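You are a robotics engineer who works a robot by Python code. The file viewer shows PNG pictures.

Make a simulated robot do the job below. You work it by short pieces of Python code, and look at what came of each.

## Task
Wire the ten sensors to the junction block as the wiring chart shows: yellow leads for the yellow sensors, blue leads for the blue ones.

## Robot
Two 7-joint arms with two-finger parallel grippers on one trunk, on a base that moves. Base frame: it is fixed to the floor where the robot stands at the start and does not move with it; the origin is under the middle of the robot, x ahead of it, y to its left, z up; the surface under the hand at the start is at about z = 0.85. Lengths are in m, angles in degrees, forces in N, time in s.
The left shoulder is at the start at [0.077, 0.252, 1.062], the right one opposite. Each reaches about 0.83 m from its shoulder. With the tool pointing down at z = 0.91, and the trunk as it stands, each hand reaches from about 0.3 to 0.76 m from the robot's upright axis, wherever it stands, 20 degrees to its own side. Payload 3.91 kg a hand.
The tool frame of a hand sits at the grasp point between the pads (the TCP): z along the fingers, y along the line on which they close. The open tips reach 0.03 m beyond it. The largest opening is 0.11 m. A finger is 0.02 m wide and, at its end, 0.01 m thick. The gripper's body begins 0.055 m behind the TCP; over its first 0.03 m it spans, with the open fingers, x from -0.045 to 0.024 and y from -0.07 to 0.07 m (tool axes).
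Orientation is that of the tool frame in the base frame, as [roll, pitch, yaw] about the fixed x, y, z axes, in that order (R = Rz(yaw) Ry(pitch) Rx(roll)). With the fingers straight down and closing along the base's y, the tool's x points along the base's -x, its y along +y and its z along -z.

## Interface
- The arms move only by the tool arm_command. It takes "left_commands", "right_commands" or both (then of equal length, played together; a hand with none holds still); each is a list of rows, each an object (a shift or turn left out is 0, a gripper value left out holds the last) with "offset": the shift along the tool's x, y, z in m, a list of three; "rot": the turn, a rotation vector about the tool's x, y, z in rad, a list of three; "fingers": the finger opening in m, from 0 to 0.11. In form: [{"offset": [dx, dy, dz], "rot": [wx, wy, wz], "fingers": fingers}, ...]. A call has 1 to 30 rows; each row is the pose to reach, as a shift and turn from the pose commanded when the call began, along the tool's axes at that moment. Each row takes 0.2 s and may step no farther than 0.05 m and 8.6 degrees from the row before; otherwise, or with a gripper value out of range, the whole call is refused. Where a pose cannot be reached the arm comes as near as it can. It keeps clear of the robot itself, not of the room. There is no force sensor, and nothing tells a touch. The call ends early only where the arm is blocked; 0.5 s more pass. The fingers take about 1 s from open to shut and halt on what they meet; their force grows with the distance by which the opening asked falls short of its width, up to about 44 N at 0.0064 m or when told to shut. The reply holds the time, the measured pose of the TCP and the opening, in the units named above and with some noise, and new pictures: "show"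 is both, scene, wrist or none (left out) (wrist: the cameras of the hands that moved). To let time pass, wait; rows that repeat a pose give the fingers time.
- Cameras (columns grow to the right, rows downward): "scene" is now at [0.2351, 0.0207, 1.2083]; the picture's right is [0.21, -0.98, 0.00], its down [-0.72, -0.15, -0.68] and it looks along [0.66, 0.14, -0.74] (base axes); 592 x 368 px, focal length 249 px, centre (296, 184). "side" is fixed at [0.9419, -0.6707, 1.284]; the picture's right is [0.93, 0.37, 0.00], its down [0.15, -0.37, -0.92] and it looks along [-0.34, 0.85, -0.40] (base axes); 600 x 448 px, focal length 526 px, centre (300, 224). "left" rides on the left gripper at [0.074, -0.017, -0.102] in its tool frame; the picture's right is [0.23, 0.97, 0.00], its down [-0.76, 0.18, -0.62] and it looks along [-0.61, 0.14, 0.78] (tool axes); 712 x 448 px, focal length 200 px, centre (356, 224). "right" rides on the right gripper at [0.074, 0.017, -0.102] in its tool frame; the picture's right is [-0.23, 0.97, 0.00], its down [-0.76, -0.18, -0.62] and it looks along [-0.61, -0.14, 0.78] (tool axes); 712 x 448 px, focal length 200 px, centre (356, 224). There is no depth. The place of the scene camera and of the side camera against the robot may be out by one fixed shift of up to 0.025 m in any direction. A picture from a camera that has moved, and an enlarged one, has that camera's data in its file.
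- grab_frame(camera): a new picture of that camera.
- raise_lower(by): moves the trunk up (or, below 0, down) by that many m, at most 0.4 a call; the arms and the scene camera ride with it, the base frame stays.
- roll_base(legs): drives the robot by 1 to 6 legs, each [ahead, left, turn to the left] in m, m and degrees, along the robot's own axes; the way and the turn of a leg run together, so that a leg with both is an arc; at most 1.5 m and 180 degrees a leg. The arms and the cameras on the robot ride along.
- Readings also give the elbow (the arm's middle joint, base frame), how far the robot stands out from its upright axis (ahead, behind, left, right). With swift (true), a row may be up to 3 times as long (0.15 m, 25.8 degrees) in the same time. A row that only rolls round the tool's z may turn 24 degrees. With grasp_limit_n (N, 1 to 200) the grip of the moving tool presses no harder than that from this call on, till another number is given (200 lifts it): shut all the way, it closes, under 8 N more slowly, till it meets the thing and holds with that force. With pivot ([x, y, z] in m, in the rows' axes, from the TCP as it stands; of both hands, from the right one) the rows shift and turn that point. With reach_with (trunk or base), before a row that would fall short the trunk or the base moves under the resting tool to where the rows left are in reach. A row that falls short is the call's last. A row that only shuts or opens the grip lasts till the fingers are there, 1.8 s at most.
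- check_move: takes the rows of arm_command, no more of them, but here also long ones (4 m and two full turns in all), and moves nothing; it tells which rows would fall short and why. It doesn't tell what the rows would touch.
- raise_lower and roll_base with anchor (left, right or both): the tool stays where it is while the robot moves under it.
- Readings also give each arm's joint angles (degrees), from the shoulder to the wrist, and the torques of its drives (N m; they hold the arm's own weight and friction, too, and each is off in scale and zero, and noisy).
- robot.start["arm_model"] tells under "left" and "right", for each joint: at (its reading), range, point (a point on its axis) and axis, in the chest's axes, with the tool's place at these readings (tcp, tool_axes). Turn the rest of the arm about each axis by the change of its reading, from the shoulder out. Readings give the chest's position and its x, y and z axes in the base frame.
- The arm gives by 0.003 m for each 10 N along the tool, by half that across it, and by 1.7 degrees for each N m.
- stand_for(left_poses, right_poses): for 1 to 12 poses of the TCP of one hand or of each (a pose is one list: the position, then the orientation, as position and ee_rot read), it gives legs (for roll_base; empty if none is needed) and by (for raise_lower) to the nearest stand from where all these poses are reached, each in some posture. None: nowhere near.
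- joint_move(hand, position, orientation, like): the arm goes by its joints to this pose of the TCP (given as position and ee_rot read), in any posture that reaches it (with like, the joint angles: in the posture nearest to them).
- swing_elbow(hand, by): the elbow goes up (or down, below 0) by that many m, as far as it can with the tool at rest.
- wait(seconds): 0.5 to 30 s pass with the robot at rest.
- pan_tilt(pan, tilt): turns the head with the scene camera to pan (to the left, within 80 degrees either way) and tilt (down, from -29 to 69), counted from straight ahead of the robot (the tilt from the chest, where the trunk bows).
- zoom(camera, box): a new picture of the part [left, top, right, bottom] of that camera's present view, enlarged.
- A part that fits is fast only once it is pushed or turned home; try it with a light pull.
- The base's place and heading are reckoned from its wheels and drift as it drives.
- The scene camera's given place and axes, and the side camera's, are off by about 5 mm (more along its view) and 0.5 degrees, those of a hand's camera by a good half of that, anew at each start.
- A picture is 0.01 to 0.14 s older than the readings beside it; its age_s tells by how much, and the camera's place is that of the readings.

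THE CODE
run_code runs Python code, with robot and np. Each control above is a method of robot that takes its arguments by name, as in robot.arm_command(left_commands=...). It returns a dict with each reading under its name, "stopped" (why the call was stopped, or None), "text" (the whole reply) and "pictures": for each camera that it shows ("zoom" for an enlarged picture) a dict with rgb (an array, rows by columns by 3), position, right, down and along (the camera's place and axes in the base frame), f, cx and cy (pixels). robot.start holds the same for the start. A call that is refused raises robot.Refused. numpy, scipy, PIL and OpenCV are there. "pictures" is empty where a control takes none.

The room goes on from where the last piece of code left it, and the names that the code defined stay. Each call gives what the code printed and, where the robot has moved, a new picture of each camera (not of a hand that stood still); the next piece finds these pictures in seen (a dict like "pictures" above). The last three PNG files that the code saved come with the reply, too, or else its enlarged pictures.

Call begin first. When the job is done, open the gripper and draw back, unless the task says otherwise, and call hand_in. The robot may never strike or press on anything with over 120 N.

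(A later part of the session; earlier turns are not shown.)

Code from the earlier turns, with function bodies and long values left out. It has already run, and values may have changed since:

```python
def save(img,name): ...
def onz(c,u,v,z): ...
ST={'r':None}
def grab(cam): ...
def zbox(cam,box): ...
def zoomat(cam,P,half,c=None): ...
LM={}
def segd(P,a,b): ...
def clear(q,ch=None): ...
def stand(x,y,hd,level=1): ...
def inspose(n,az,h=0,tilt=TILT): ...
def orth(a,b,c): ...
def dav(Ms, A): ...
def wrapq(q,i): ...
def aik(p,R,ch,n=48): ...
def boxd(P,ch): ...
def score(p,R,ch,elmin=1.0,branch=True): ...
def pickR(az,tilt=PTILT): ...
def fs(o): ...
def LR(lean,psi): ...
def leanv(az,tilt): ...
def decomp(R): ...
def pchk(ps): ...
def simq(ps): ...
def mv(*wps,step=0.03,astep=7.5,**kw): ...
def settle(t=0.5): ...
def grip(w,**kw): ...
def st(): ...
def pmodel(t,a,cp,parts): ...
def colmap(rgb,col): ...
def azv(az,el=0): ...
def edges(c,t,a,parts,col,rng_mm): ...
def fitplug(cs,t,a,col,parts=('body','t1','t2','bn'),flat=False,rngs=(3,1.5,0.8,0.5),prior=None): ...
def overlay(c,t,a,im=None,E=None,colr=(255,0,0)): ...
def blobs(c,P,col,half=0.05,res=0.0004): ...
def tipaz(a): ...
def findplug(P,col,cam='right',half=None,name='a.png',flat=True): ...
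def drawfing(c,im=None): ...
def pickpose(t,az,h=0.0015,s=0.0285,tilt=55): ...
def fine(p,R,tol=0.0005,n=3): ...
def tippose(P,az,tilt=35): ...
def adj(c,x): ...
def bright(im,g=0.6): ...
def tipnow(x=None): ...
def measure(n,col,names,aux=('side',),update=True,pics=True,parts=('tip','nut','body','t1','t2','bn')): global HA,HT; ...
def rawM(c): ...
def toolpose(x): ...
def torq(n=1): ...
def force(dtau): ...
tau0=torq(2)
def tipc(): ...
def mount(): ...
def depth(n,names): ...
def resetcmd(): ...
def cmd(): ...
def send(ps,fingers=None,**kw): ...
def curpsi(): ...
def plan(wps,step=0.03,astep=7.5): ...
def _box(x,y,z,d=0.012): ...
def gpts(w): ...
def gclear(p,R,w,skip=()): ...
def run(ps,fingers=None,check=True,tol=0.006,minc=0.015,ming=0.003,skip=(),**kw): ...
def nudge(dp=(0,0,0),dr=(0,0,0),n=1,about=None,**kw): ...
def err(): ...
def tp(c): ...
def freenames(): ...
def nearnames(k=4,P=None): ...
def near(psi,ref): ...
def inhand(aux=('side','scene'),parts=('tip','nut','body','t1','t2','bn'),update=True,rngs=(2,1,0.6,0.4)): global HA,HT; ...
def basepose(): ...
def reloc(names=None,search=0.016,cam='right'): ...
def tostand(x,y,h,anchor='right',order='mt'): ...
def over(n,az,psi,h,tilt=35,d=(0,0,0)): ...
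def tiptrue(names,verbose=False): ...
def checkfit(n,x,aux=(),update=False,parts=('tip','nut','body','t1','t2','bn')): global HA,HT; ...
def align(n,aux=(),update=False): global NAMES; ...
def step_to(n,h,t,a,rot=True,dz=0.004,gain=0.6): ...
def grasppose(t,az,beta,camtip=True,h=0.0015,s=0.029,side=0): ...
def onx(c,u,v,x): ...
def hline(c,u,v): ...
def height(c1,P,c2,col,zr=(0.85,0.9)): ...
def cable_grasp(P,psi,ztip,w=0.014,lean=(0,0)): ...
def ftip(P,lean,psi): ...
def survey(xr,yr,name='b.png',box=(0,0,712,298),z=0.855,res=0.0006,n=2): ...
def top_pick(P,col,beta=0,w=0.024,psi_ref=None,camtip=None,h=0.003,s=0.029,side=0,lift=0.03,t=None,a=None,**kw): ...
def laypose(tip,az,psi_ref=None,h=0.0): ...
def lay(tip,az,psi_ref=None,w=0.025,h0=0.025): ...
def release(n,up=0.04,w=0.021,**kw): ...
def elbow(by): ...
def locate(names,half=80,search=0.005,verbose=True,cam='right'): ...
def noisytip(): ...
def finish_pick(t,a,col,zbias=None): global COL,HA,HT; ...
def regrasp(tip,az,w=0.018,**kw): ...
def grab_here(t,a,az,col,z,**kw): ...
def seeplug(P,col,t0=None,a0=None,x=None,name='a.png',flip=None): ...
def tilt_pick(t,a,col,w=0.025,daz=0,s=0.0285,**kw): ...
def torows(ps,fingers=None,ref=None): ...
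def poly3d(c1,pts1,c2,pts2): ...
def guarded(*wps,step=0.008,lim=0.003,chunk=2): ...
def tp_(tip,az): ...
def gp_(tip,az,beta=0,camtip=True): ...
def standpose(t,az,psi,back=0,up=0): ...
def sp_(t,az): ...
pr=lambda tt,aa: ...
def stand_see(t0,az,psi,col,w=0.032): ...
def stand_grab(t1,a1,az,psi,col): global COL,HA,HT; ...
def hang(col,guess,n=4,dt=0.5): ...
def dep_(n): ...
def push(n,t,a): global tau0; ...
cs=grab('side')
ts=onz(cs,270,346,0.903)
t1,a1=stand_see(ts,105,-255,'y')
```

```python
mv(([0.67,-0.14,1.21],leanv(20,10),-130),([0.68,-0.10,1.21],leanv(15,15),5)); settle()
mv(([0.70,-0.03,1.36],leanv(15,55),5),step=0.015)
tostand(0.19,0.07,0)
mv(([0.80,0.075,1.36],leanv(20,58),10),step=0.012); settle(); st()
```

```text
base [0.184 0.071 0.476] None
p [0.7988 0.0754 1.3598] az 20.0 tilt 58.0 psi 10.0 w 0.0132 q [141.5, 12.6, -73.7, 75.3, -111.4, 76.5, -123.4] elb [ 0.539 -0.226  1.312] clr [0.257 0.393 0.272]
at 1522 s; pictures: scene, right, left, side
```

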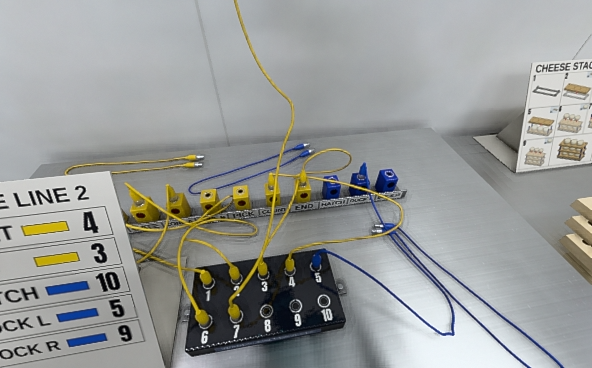

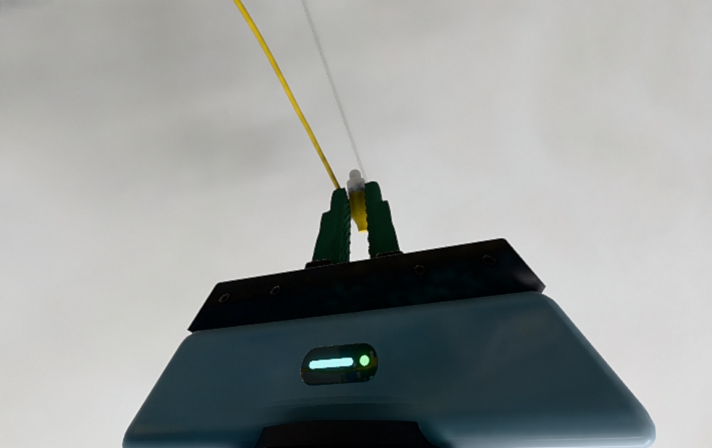

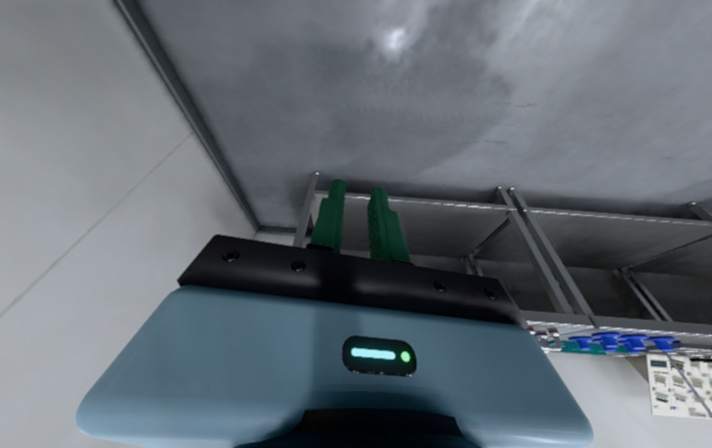

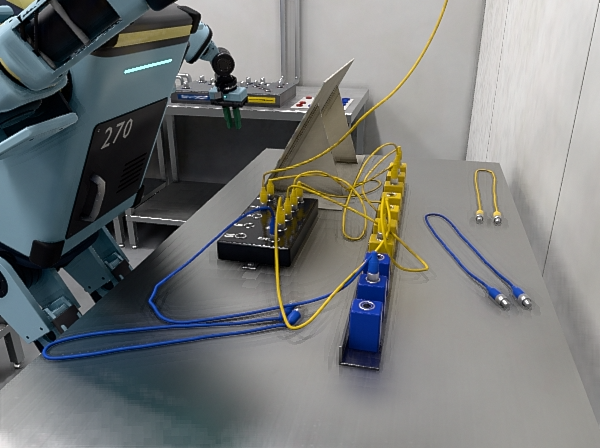

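```python
mv(([0.90,0.085,1.24],leanv(22,52),12),([0.92,0.09,1.10],leanv(22,45),15),step=0.012); settle(); st()
save(bright(zbox('side',[250,100,520,300])['rgb']),'b.png')
```

```text
p [0.9179 0.0922 1.1006] az 22.0 tilt 45.0 psi 15.0 w 0.0132 q [119.7, 4.2, -83.5, 54.6, -113.5, 59.0, -139.1] elb [ 0.579 -0.176  1.19 ] clr [0.181 0.269 0.136]
at 1528 s; pictures: scene, right, side, b.png
```

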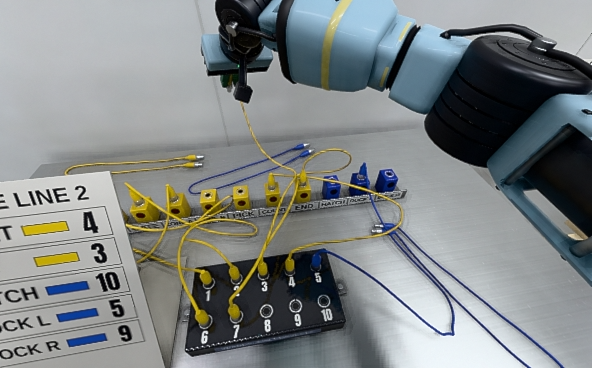

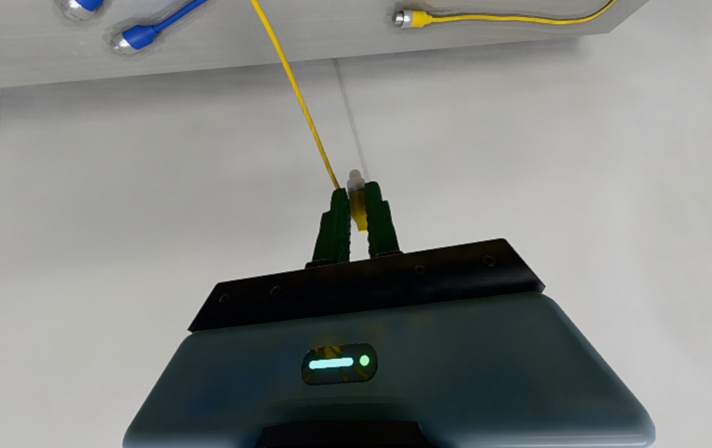

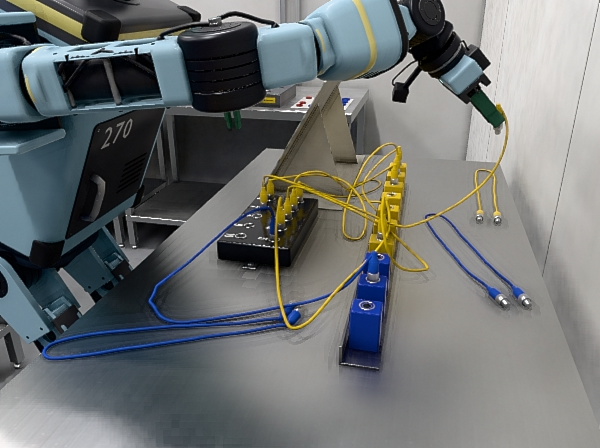

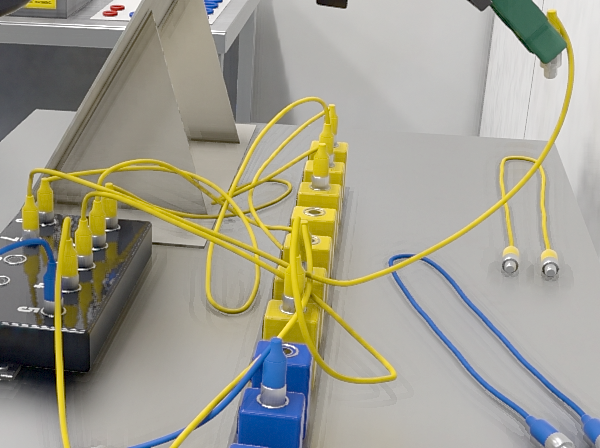

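```python
mv(over('PICK',20,18,0.08,d=(0.08,0,0)),over('PICK',20,18,0.05),step=0.01); settle(); reloc(['PICK','ZONEB','HATCH','DOCKR']); st()
save(bright(zoomat('right',LM['PICK']+[0,0,0.02],130)['rgb'],0.7),'a.png')
save(bright(zbox('side',[300,130,520,300])['rgb']),'b.png')
```

```text
reloc ['PICK', 'ZONEB'] [ 3.7  2.  -0.3] [-0.01  0.01  0.08] res 0.01 base [0.187 0.072 0.552]
p [0.7605 0.1005 1.0105] az 20.1 tilt 35.0 psi 18.1 w 0.0132 q [116.3, 14.5, -90.2, 94.9, -119.8, 73.7, -112.9] elb [ 0.581 -0.235  1.165] clr [0.09  0.245 0.281]
at 1533 s; pictures: scene, right, side, a.png, b.png
```

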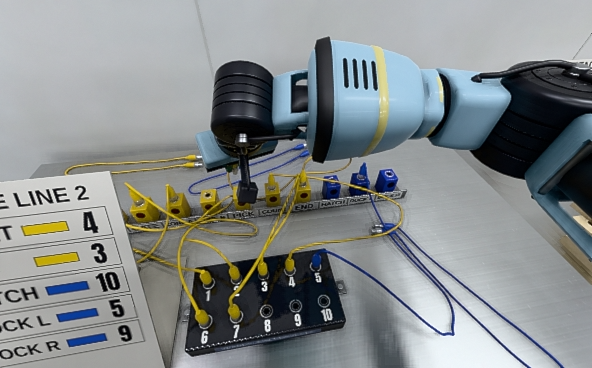

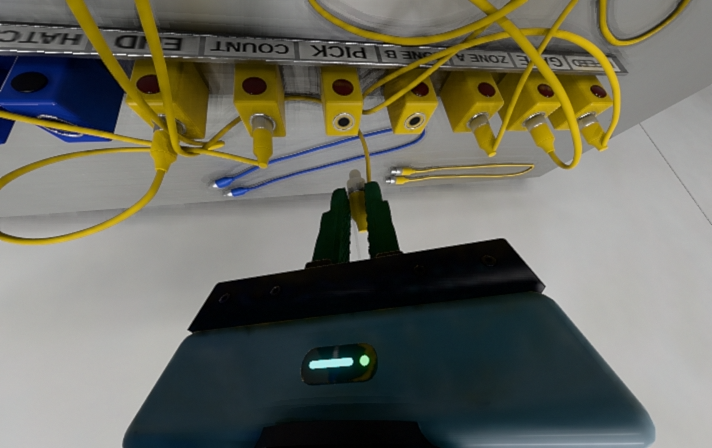

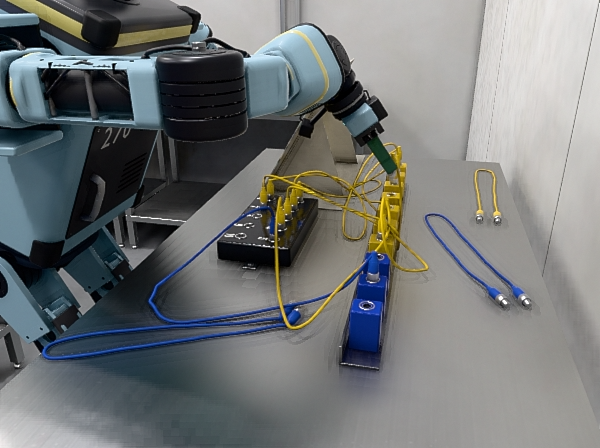

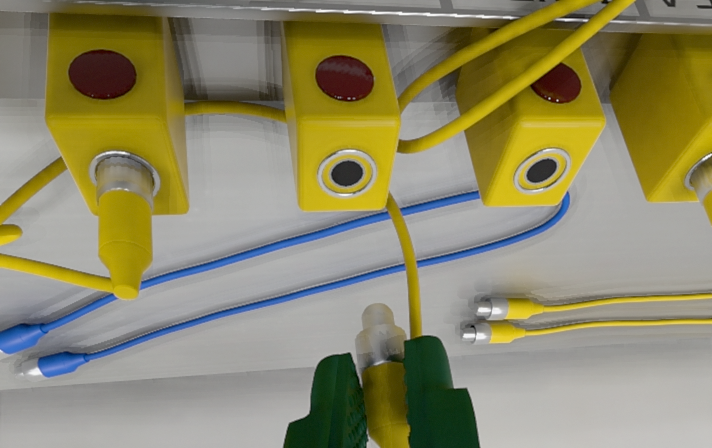

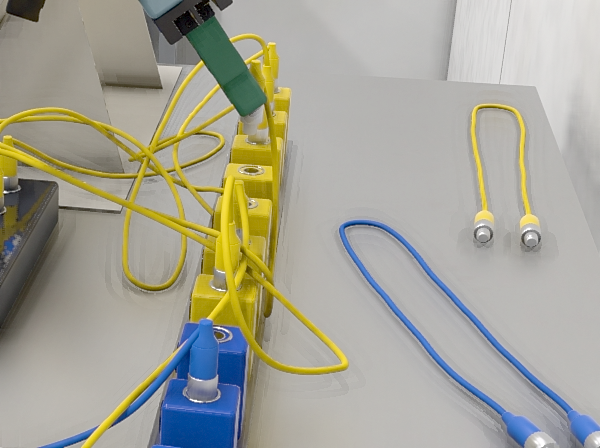

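```python
mv(over('PICK',20,18,0.018),step=0.01); t,a=align('PICK',aux=(),update=False)
```

```text
locate ['PICK', 'ZONEB'] shift mm [-1.4   0.14  0.01] deg [ 0.    0.03 -0.01] res 1.1
 fit 51 36 0.15 change mm [-0.04 -0.33 -0.17] tip-socket [-2.22 -0.13 18.04] lean [ 0.4 -0.7]
 at [-0.62 -0.29  7.92] [ 0.1 -0.1] ['PICK', 'ZONEB']
 at [-0.03  0.01  4.79] [ 0.1 -0.1] ['PICK', 'ZONEB']
 fit 49 36 0.125 change mm [-0.02 -0.33 -0.14] tip-socket [-0.05 -0.32  4.65] lean [0.  0.4]
at 1538 s; pictures: scene, right, side, m.png
```

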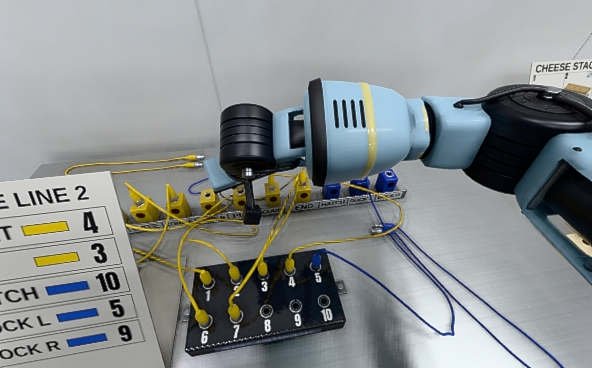

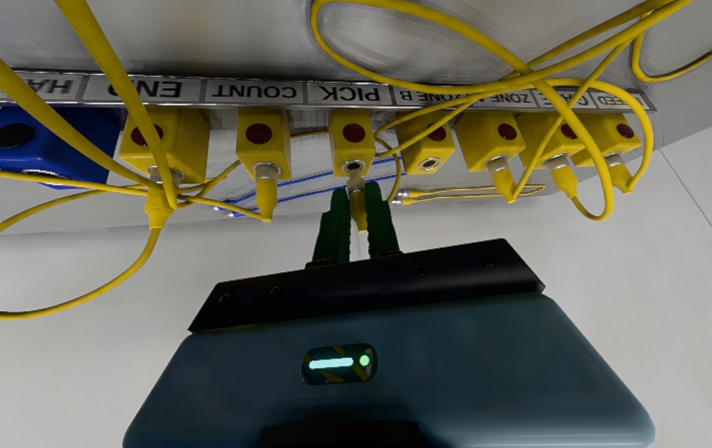

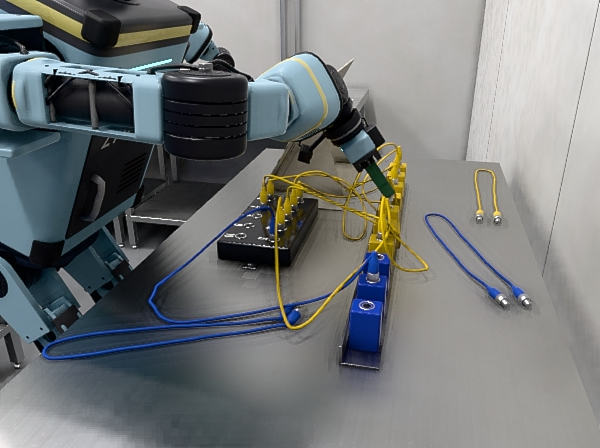

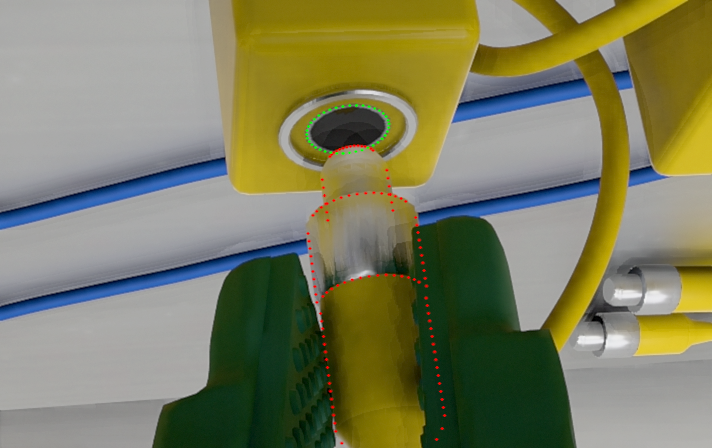

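```python
push('PICK',t,a); release('PICK',up=0.08); st()
save(bright(zbox('side',[300,130,520,300])['rgb']),'b.png')
```

```text
enter [ 0.52  0.18 -4.08] F [ 0.4 -4.2  7.5] 1
 cmd -11.2 [ 0.21 -0.01 -5.44] F [ 0.2 -4.6 12.2] 1
 cmd -15.4 [ 0.17 -0.01 -9.63] F [ 1.2 -3.  11.3] 1
 cmd -19.6 [ 0.29 -0.   -9.63] F [-0.1 -5.5 18.7] 1
 pull [ 0.46  0.12 -9.68] F [-0.6 -1.1 -2.2]
 end [ 0.13  0.02 -9.63]
p [0.7328 0.0916 1.0656] az 18.2 tilt 35.1 psi 18.4 w 0.0211 q [121.5, 16.3, -86.7, 100.9, -115.0, 80.2, -111.2] elb [ 0.575 -0.246  1.197] clr [0.083 0.278 0.309]
at 1551 s; pictures: scene, right, side, m.png, b.png
```

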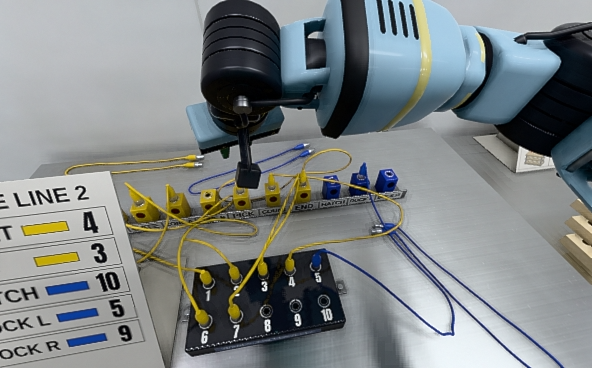

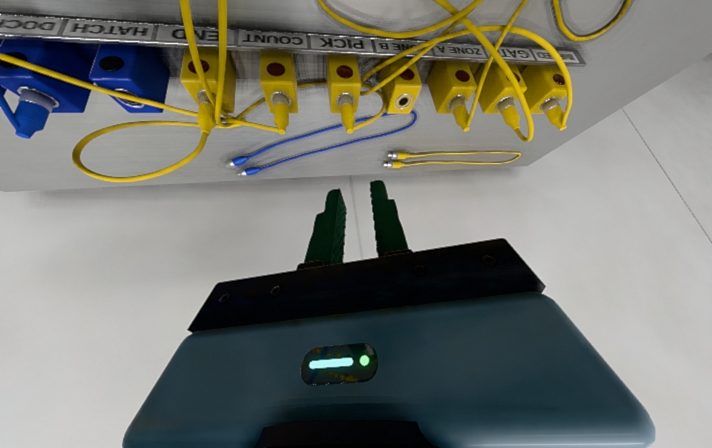

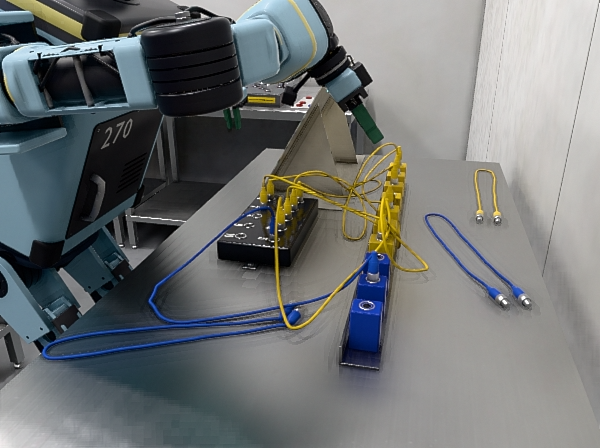

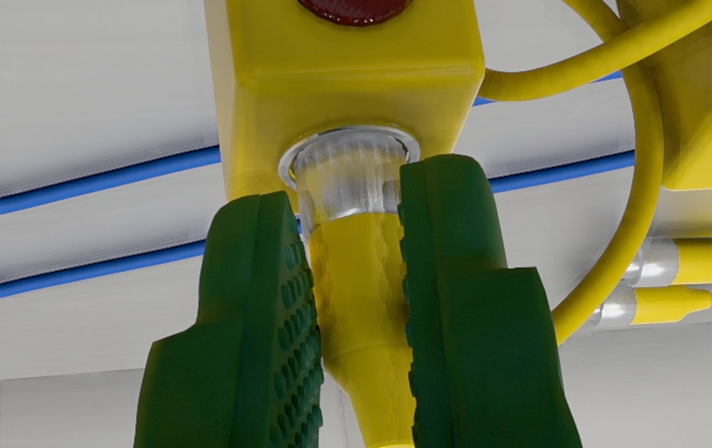

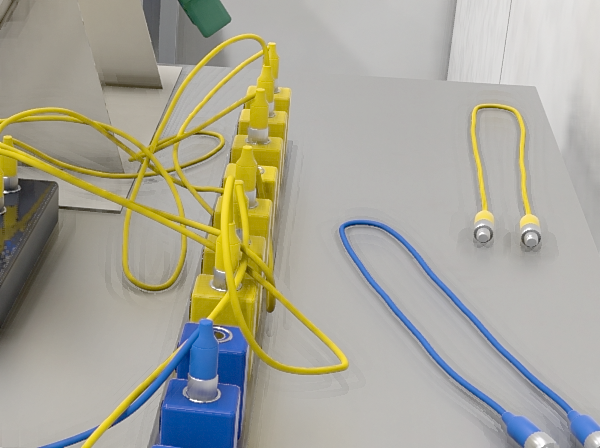

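```python
def gp2(tip,az,beta,side,camtip,h=0.003):
    pp,l,psi=grasppose(np.array([tip[0],tip[1],0.8573]),az,beta,camtip,h,side=side); return pp,LR(l,psi)
res=[]
for X in (0.952,0.987):
  for s in [(0.225,0.26,29),(0.225,0.20,30),(0.225,0.25,40),(0.225,0.15,35),(0.225,0.2,45),(0.225,0.3,20)]:
    ch=stand(*s)
    for beta in (0,-20,-35):
      for side in (0,8,12):
        o=score(*gp2((X,0.215),-90,beta,side,False),ch)
        if o is not None and o[0]>0.2: res.append((X,round(o[0],2),s,beta,side,o[1].round(0).tolist()))
for X in (0.952,0.987):
    for r in sorted([r for r in res if r[0]==X],key=lambda r:-r[1])[:10]: print(r)
print(ST['r']['stands out'])
```

```text
Traceback (most recent call last):
  File "code204", line 10, in <module>
    o=score(*gp2((X,0.215),-90,beta,side,False),ch)
  File "code26", line 42, in score
    Q,E,w=aik(p,R,ch)
          ~~~^^^^^^^^
  File "code26", line 23, in aik
    w=pc+Rc@(WR-np.array(m['tcp'])); d=np.linalg.norm(w-SH)
                         ~^^^^^^^
IndexError: only integers, slices (`:`), ellipsis (`...`), numpy.newaxis (`None`) and integer or boolean arrays are valid indices
at 1551 s; pictures: none, as the robot has not moved
```

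```python
import types,builtins
m=robot.start['arm_model']['right']
used={}
def gn(co):
    import dis
    s=set(i.argval for i in dis.get_instructions(co) if i.opname=='LOAD_GLOBAL')
    for c in co.co_consts:
        if isinstance(c,types.CodeType): s|=gn(c)
    return s
for k_,f_ in list(globals().items()):
    if isinstance(f_,types.FunctionType) and f_.__code__.co_filename.startswith('code'):
        for g in gn(f_.__code__):
            if g in globals() and not callable(globals()[g]) and not isinstance(globals()[g],types.ModuleType): used.setdefault(g,[]).append(k_)
print({k:v[:4] for k,v in used.items()})
```

```text
{'ST': ['upd', 'pose', 'status', 'chest'], 'WF': ['pose', 'chest', 'W', 'Bq'], 'R0': ['TR', 'LR', 'decomp'], 'robot': ['go', 'chk', 'grab', 'zbox'], 'AM': ['fk', 'ik'], 'TH': ['T', 'B'], 'SIDE': ['camW'], 'RES': ['_tmpl', 'ring'], 'TM': ['ring'], 'OBS': ['observe', 'recal', 'locate', 'reloc'], 'LM': ['observe', 'show', 'BA', 'recal'], 'CAL': ['recal', '_camW', 'tp'], 'CH': ['clear', 'score'], 'GP': ['clear', 'score'], 'HI': ['wrapq', 'aik', 'score'], 'LO': ['wrapq', 'aik', 'score'], 'EL': ['aik'], 'WR': ['aik'], 'AT': ['aik'], '_i0': ['aik'], 'm': ['aik'], 'AXS': ['aik'], 'AXW': ['aik'], '_d': ['aik', 'score'], '_q4': ['aik'], 'SH': ['aik', 'score'], 'RT0': ['aik'], 'AX': ['aik'], 'PROF': ['pmodel'], 'HT': ['tippose', 'tipnow', 'measure', 'force'], 'MOUNT_P': ['toolpose', 'tp'], 'MOUNT_R': ['toolpose', 'tp'], 'HA': ['tipnow', 'measure', 'inhand', 'tiptrue'], 'CMD': ['resetcmd', 'cmd', 'send', 'reloc'], 'GCAM': ['gpts'], 'GBODY': ['gpts'], 'BOX': ['gclear'], 'PLUGGED': ['gclear', 'freenames', 'release'], 'ALL': ['freenames'], 'COL': ['inhand', 'checkfit', 'release'], 'NAMES': ['align', 'push', 'dep_'], 'tau0': ['push', 'dep_'], 'TP': ['top_pick', 'laypose',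 'regrasp'], 'CAMT': ['finish_pick'], 'HT0': ['standpose', 'stand_grab'], 't1': ['pr']}
at 1551 s; pictures: none, as the robot has not moved
```

```python
res=[]
for X in (0.952,0.987):
  for s in [(0.225,0.26,29),(0.225,0.20,30),(0.225,0.25,40),(0.225,0.15,35),(0.225,0.2,45),(0.225,0.3,20)]:
    ch=stand(*s)
    for beta in (0,-20,-35):
      for side in (0,8,12):
        o=score(*gp2((X,0.215),-90,beta,side,False),ch)
        if o is not None and o[0]>0.2: res.append((X,round(float(o[0]),2),s,beta,side,o[1].round(0).tolist()))
for X in (0.952,0.987):
    for r in sorted([r for r in res if r[0]==X],key=lambda r:-r[1])[:12]: print(r)
print(ST['r']['stands out'])
```

```text
(0.952, 2.17, (0.225, 0.3, 20), 0, 12, [119.0, 37.0, -103.0, 71.0, -95.0, 72.0, -34.0])
(0.952, 2.12, (0.225, 0.2, 30), -20, 12, [118.0, 50.0, -103.0, 81.0, -88.0, 54.0, -29.0])
(0.952, 2.12, (0.225, 0.25, 40), -20, 0, [119.0, 70.0, -104.0, 82.0, -74.0, 63.0, -44.0])
(0.952, 2.12, (0.225, 0.2, 45), -20, 0, [119.0, 73.0, -104.0, 84.0, -76.0, 62.0, -38.0])
(0.952, 2.11, (0.225, 0.26, 29), 0, 12, [119.0, 47.0, -104.0, 79.0, -97.0, 73.0, -27.0])
(0.952, 2.11, (0.225, 0.15, 35), -20, 12, [118.0, 51.0, -103.0, 81.0, -91.0, 55.0, -24.0])
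(0.952, 2.09, (0.225, 0.2, 30), 0, 12, [119.0, 40.0, -103.0, 73.0, -96.0, 73.0, -24.0])
(0.952, 2.07, (0.225, 0.26, 29), -20, 12, [117.0, 57.0, -102.0, 84.0, -87.0, 55.0, -34.0])
(0.952, 2.06, (0.225, 0.3, 20), -20, 12, [117.0, 46.0, -102.0, 75.0, -82.0, 55.0, -43.0])
(0.952, 2.04, (0.225, 0.26, 29), -20, 0, [119.0, 51.0, -106.0, 70.0, -68.0, 63.0, -48.0])
(0.952, 2.04, (0.225, 0.2, 30), -20, 8, [117.0, 48.0, -101.0, 76.0, -83.0, 58.0, -34.0])
(0.952, 2.04, (0.225, 0.15, 35), 0, 12, [119.0, 41.0, -103.0, 73.0, -97.0, 74.0, -21.0])
(0.987, 2.11, (0.225, 0.2, 45), -20, 8, [118.0, 72.0, -103.0, 82.0, -83.0, 57.0, -37.0])
(0.987, 2.1, (0.225, 0.25, 40), -20, 8, [118.0, 69.0, -103.0, 80.0, -80.0, 58.0, -42.0])
(0.987, 2.07, (0.225, 0.26, 29), -20, 8, [119.0, 50.0, -106.0, 68.0, -74.0, 57.0, -48.0])
(0.987, 2.04, (0.225, 0.2, 30), -20, 8, [119.0, 43.0, -106.0, 64.0, -74.0, 57.0, -43.0])
(0.987, 2.04, (0.225, 0.15, 35), -20, 8, [119.0, 46.0, -106.0, 66.0, -77.0, 56.0, -38.0])
(0.987, 2.04, (0.225, 0.2, 45), 0, 8, [121.0, 62.0, -106.0, 77.0, -93.0, 74.0, -29.0])
(0.987, 2.03, (0.225, 0.26, 29), 0, 8, [120.0, 41.0, -106.0, 62.0, -88.0, 73.0, -39.0])
(0.987, 2.03, (0.225, 0.25, 40), 0, 8, [121.0, 60.0, -106.0, 76.0, -92.0, 73.0, -33.0])
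(0.987, 2.02, (0.225, 0.25, 40), -20, 12, [121.0, 71.0, -107.0, 85.0, -85.0, 54.0, -38.0])
(0.987, 2.01, (0.225, 0.25, 40), -35, 0, [117.0, 70.0, -107.0, 71.0, -52.0, 55.0, -65.0])
(0.987, 2.01, (0.225, 0.3, 20), -20, 12, [119.0, 40.0, -107.0, 63.0, -73.0, 55.0, -52.0])
(0.987, 2.0, (0.225, 0.26, 29), 0, 12, [116.0, 43.0, -99.0, 68.0, -97.0, 74.0, -34.0])
[0.574, 0.283, 0.752, 0.372]
at 1551 s; pictures: none, as the robot has not moved
```

```python
mv(([0.76,0.03,1.17],leanv(20,30),-60))
tostand(0.22,0.25,30); 
mv(([0.90,0.14,1.10],leanv(40,22),-90),fingers=0.022); settle()
try: reloc(['ZONEB','p8','p9','HATCH','DOCKR'])
except RuntimeError as e: print(e)
mv(([0.96,0.20,0.99],leanv(75,20),-90)); settle(); st()
t,a,z=seeplug([0.987,0.245],'y',np.array([0.987,0.214,0.8573]),-azv(-90))
```

```text
base [ 0.22   0.245 29.752] None
reloc ['ZONEB', 'p8'] [-1.3  0.8 -0.8] [ 0.02 -0.05 -0.16] res 0.01 base [ 0.219  0.248 29.592]
p [0.9608 0.2022 0.988 ] az 75.0 tilt 20.0 psi -90.0 w 0.0211 q [98.2, 53.7, -61.7, 72.3, -93.9, 83.9, -44.9] elb [ 0.711 -0.055  1.115] clr [0.154 0.194 0.043]
 plug body [0.9854 0.2444] az -93.2 65 56 0.135
at 1568 s; pictures: scene, right, left, side, a.png
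```

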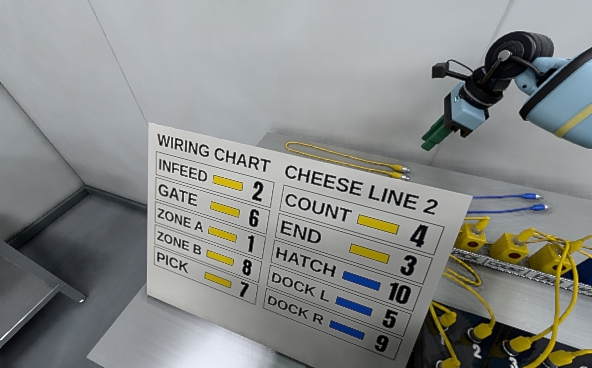

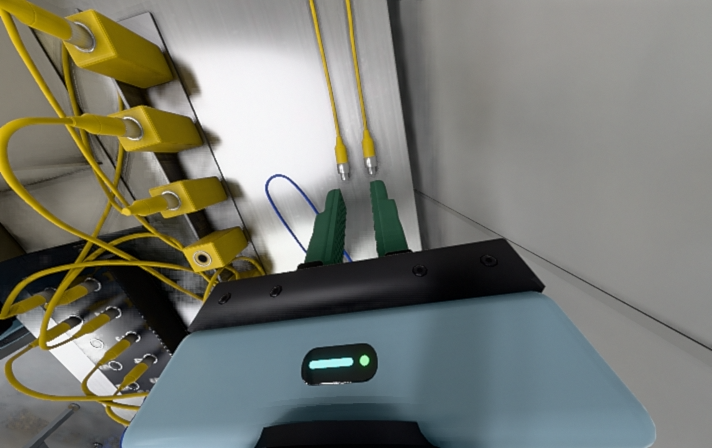

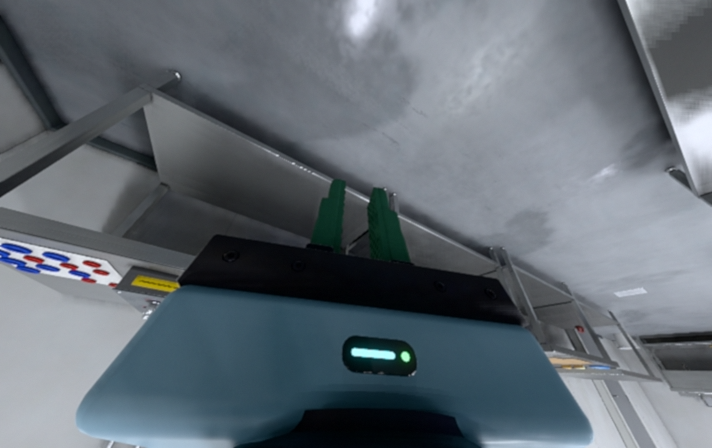

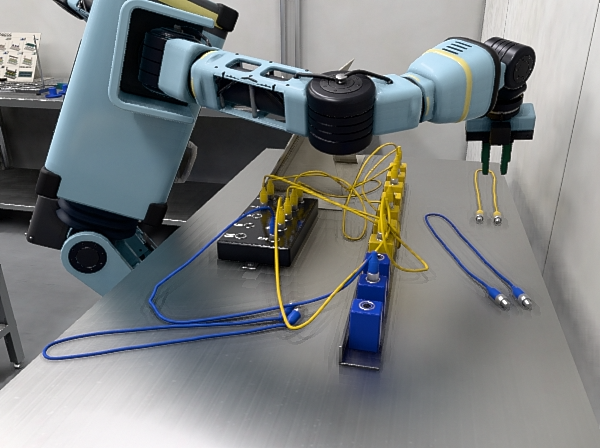

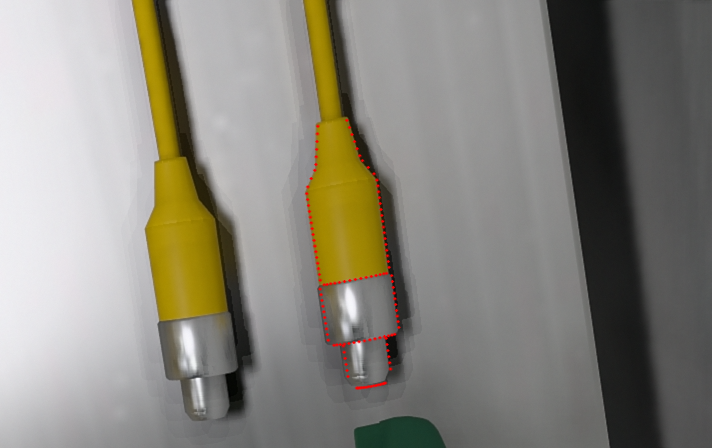

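```python
top_pick(None,'y',t=t,a=a,camtip=False,beta=-20,side=7,w=0.0215); st()
mv(([0.96,0.29,1.0],leanv(70,25),-90),([0.92,0.31,1.15],leanv(50,40),-90),step=0.012); settle(); st()
```

```text
plug body [0.9844 0.2455] az -93.9 65 57 0.06
 plug body [0.9849 0.2455] az -92.7 57 42 0.074
 width 0.0131 psi -92.71815313560099
p [0.9828 0.2389 0.9167] az 68.0 tilt 21.2 psi -92.7 w 0.0131 q [95.6, 46.8, -66.2, 63.8, -96.9, 73.2, -44.6] elb [ 0.714 -0.012  1.089] clr [0.133 0.169 0.024]
p [0.9186 0.3089 1.1483] az 50.0 tilt 40.0 psi -90.0 w 0.0131 q [110.5, 50.1, -59.8, 91.7, -105.2, 79.2, -22.1] elb [ 0.719 -0.032  1.154] clr [0.145 0.236 0.105]
at 1579 s; pictures: scene, right, side, a.png
```

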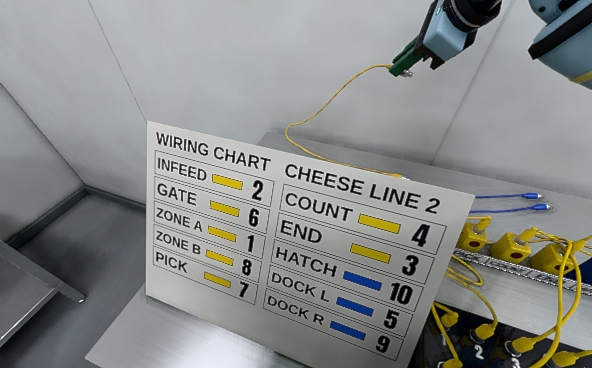

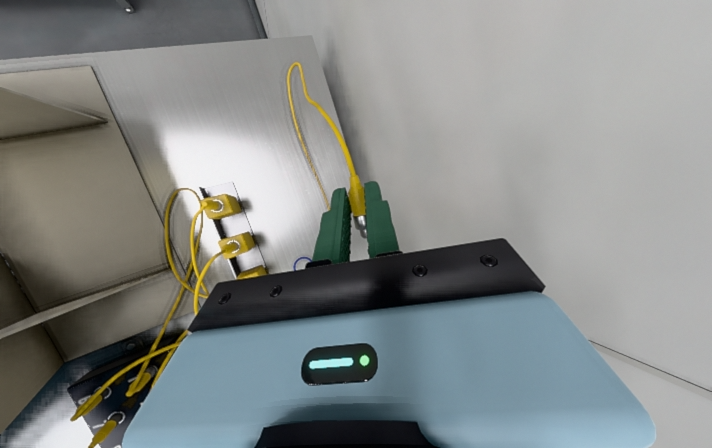

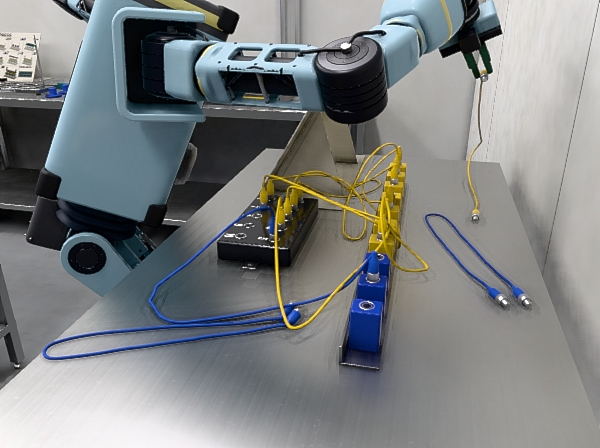

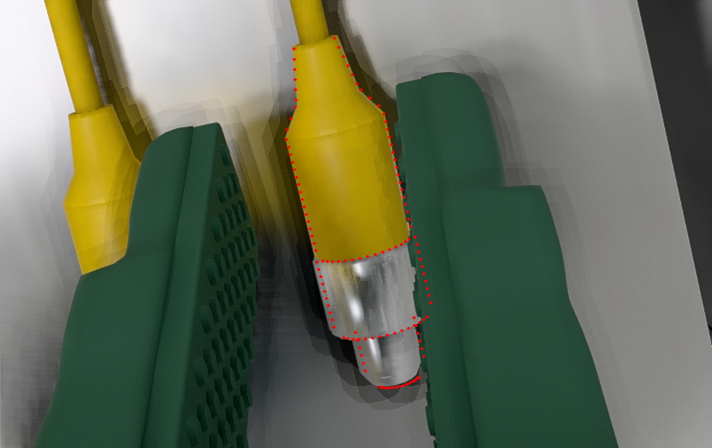

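```python
mv(([0.92,0.25,1.33],leanv(30,62),-90),([0.925,0.21,1.46],leanv(20,78),-90),step=0.012); settle(1)
mv(([0.925,0.20,1.57],leanv(15,88),-90),step=0.006); settle(2); st()
```

```text
p [0.9246 0.2003 1.5695] az 15.0 tilt 88.0 psi -90.0 w 0.0131 q [148.0, 41.4, -59.6, 73.8, -138.4, 77.6, -43.2] elb [ 0.686 -0.007  1.318] clr [0.165 0.398 0.182]
at 1593 s; pictures: scene, right, side
```

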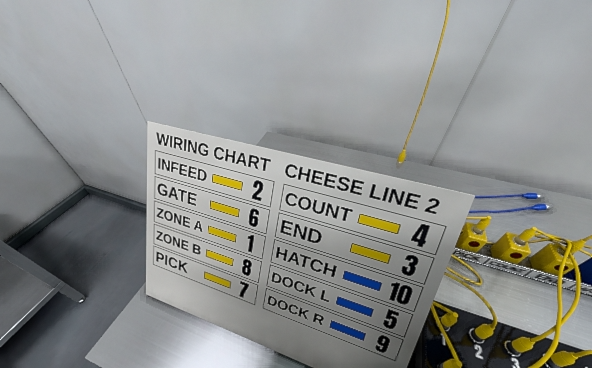

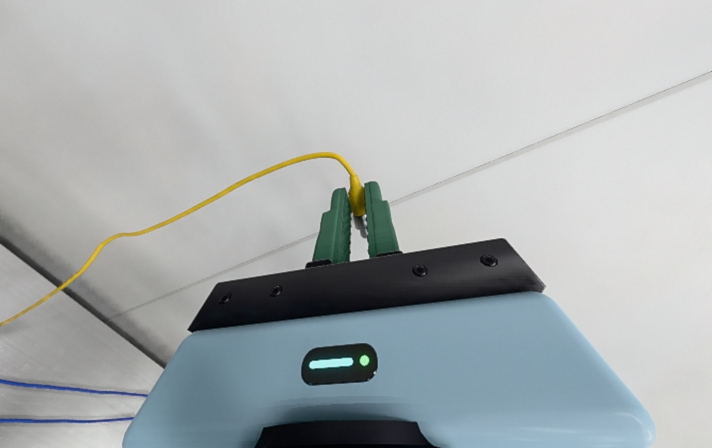

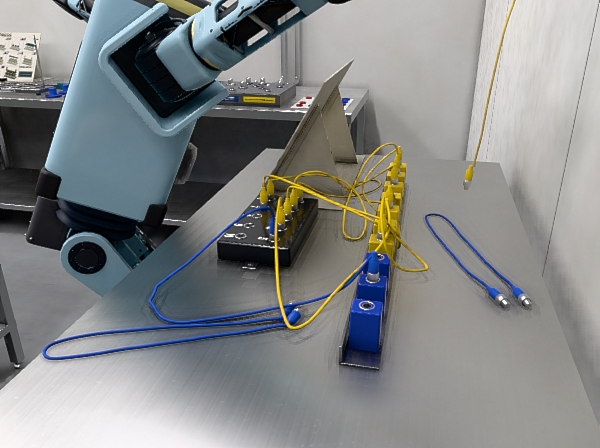

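```python
mv(([0.90,0.15,1.67],leanv(15,102),-90),step=0.006); settle(1)
mv(([0.90,0.02,1.67],leanv(8,102),-90),step=0.005); settle(1); st()
tostand(0.19,0.10,29.6,anchor='right'); 
mv(([0.88,-0.13,1.66],leanv(0,102),-90),step=0.005); settle(1); st()
```

```text
p [0.8988 0.0207 1.6687] az 8.0 tilt 102.0 psi -90.0 w 0.0131 q [159.4, 50.0, -56.6, 65.3, -138.4, 68.3, -66.3] elb [ 0.647 -0.071  1.335] clr [0.193 0.415 0.204]
base [ 0.195  0.104 29.492] None
p [ 0.8799 -0.1282  1.66  ] az 0.0 tilt 102.0 psi -90.0 w 0.0131 q [159.6, 49.8, -61.2, 66.7, -146.1, 70.0, -68.8] elb [ 0.62  -0.215  1.333] clr [0.318 0.414 0.23 ]
at 1622 s; pictures: scene, right, left, side
```

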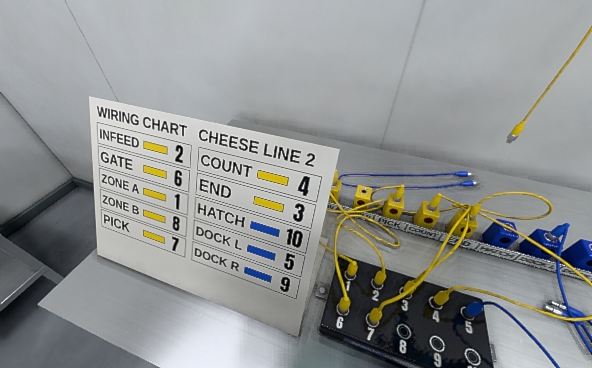

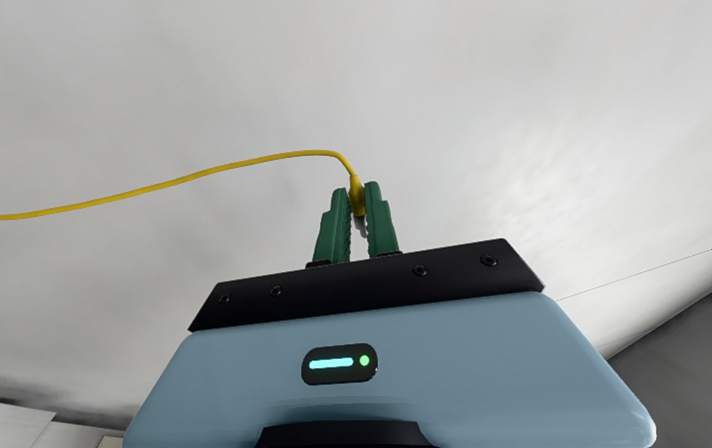

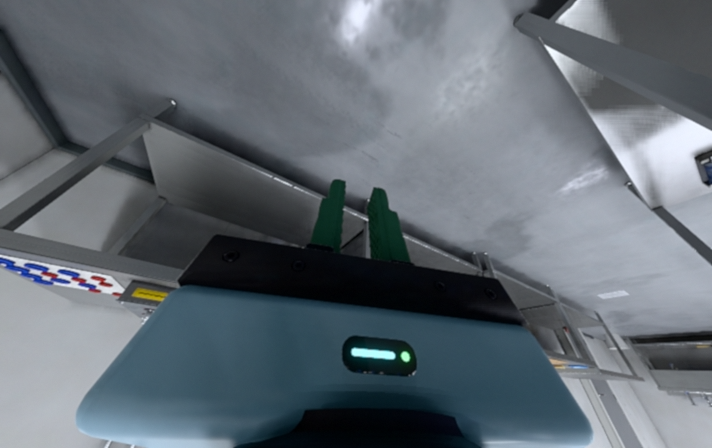

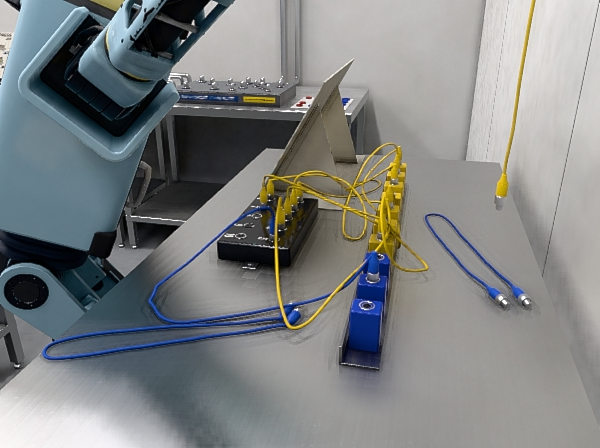

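```python
def lp_(tip,az):
    p,l,psi=laypose(tip,az,-20); return p,LR(l,psi)
tasks={'lay-5':lp_((0.87,-0.385),-5),'lay5':lp_((0.86,-0.37),5),'lay-15':lp_((0.85,-0.41),-15),'layf':lp_((0.82,-0.385),-5),'tilt':tp_((0.87,-0.385),-5),'tiltf':tp_((0.82,-0.385),-5),'hang':(np.array([0.52,-0.43,1.49]),LR(leanv(10,86),-90))}
print(' '*20,list(tasks))
for s in [(0.187,-0.066,9.4),(0.2,-0.1,0),(0.22,-0.15,0),(0.22,-0.1,10),(0.22,-0.15,15),(0.22,-0.2,15),(0.22,-0.1,20)]:
    ch=stand(*s); print('%-20s'%str(s),[fs(score(*v,ch)) for v in tasks.values()],[None if score(*v,ch) is None else int(score(*v,ch)[1][6]) for v in tasks.values()])
```

```text
['lay-5', 'lay5', 'lay-15', 'layf', 'tilt', 'tiltf', 'hang']
(0.187, -0.066, 9.4) [' 0.6', ' 0.9', ' 0.9', ' 0.9', ' 0.1', ' -- ', ' 1.6'] [155, 145, -153, 145, 70, None, -46]
(0.2, -0.1, 0)       [' -- ', ' 0.2', ' 0.6', ' 1.0', ' 0.1', ' -- ', ' 1.4'] [None, 160, -158, -152, 97, None, -39]
(0.22, -0.15, 0)     [' 0.7', ' 0.6', ' 1.3', ' 1.3', ' 0.2', ' 0.0', ' 1.3'] [-157, -160, -145, -145, 119, 127, -29]
(0.22, -0.1, 10)     [' 1.0', ' 0.8', ' 1.4', ' 1.3', ' -- ', ' -- ', ' 1.4'] [-152, 143, -144, -145, None, None, -41]
(0.22, -0.15, 15)    [' 1.3', ' 1.0', ' 1.5', ' 1.6', ' -- ', ' -- ', ' 1.3'] [-144, -151, -135, -138, None, None, -32]
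(0.22, -0.2, 15)     [' 1.4', ' 1.2', ' 1.7', ' 1.5', ' 0.1', '-3.0', ' 1.2'] [-142, -147, -130, -133, 121, -9, -22]
(0.22, -0.1, 20)     [' 1.2', ' 1.1', ' 1.5', ' 1.4', ' -- ', ' -- ', ' 1.3'] [142, 133, -141, -142, None, None, -43]
at 1622 s; pictures: none, as the robot has not moved
```

```python
mv(([0.82,-0.27,1.65],leanv(-10,100),-90),step=0.005)
tostand(0.215,-0.14,15,order='tm')
mv(([0.70,-0.42,1.63],leanv(0,96),-90),([0.56,-0.44,1.57],leanv(10,90),-90),step=0.004); settle(12); st()
Ph=hang('y',np.array([0.59,-0.39,0.96])); print(Ph)
```

```text
base [ 0.212 -0.132 15.492] None
p [ 0.5578 -0.4399  1.5699] az 10.0 tilt 90.0 psi -90.0 w 0.0131 q [162.9, 56.3, -35.9, 107.7, -111.6, 115.5, -44.8] elb [ 0.515 -0.59   1.323] clr [0.57  0.404 0.479]
[ 0.606 -0.39   0.932] [0.0, 0.0]
[ 0.606 -0.39   0.932] [0.0, 0.0]
[ 0.606 -0.39   0.932] [0.0, 0.0]
[ 0.606 -0.39   0.932] [0.0, 0.0]
[ 0.6055 -0.3904  0.9316]
at 1672 s; pictures: scene, right, left, side, 3563_zoom.png, 3566_zoom.png, 3568_zoom.png
```

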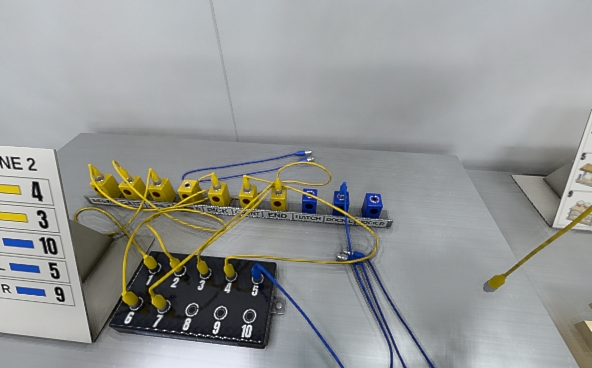

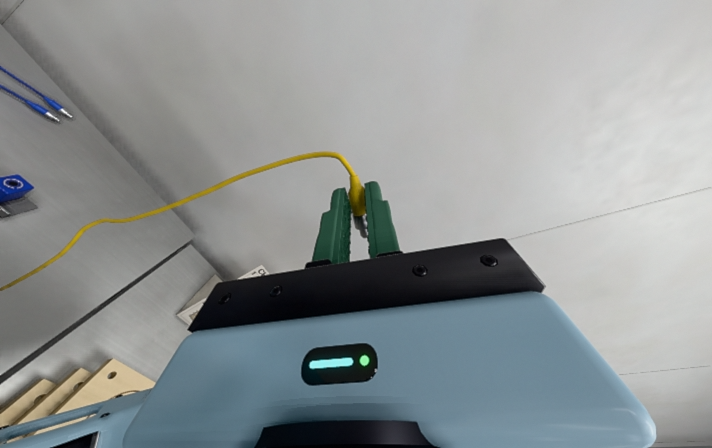

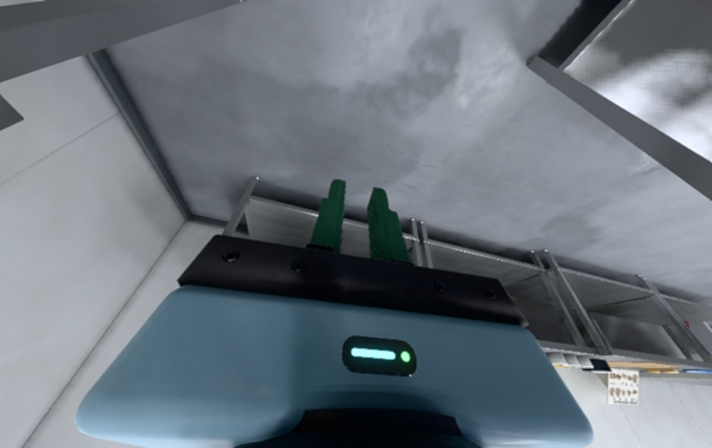

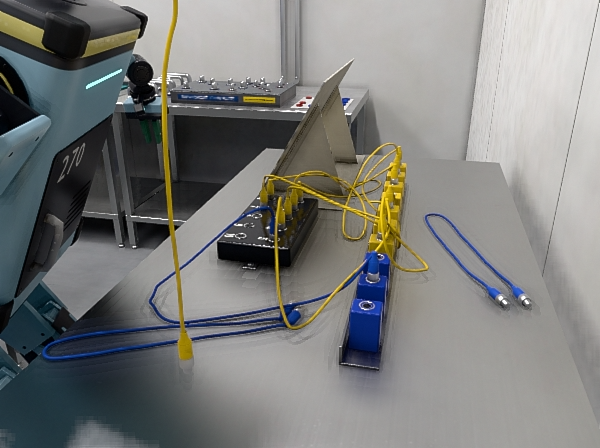

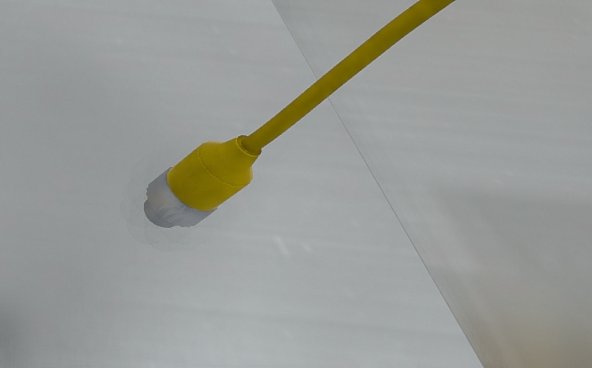

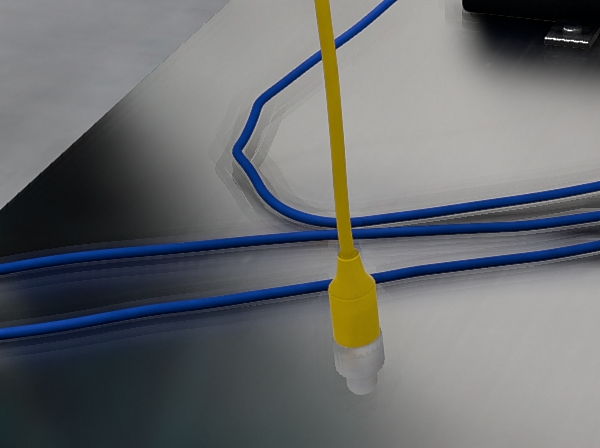

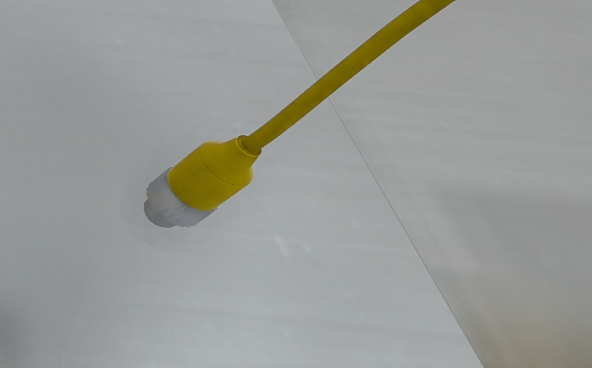

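```python
mv(([0.555,-0.43,1.524],leanv(10,90),-90),step=0.004); settle(1)
mv(([0.56,-0.43,1.514],leanv(10,90),-90),([0.62,-0.43,1.47],leanv(5,84),-88),([0.74,-0.42,1.36],leanv(0,65),-75),([0.86,-0.39,1.20],leanv(0,35),-50),step=0.01); settle(); st()
```

```text
p [ 0.8595 -0.3893  1.1994] az 0.0 tilt 35.0 psi -50.0 w 0.0131 q [117.1, 61.5, -58.7, 99.5, -111.2, 100.2, -85.0] elb [ 0.582 -0.585  1.186] clr [0.538 0.264 0.175]
at 1687 s; pictures: scene, right, side
```

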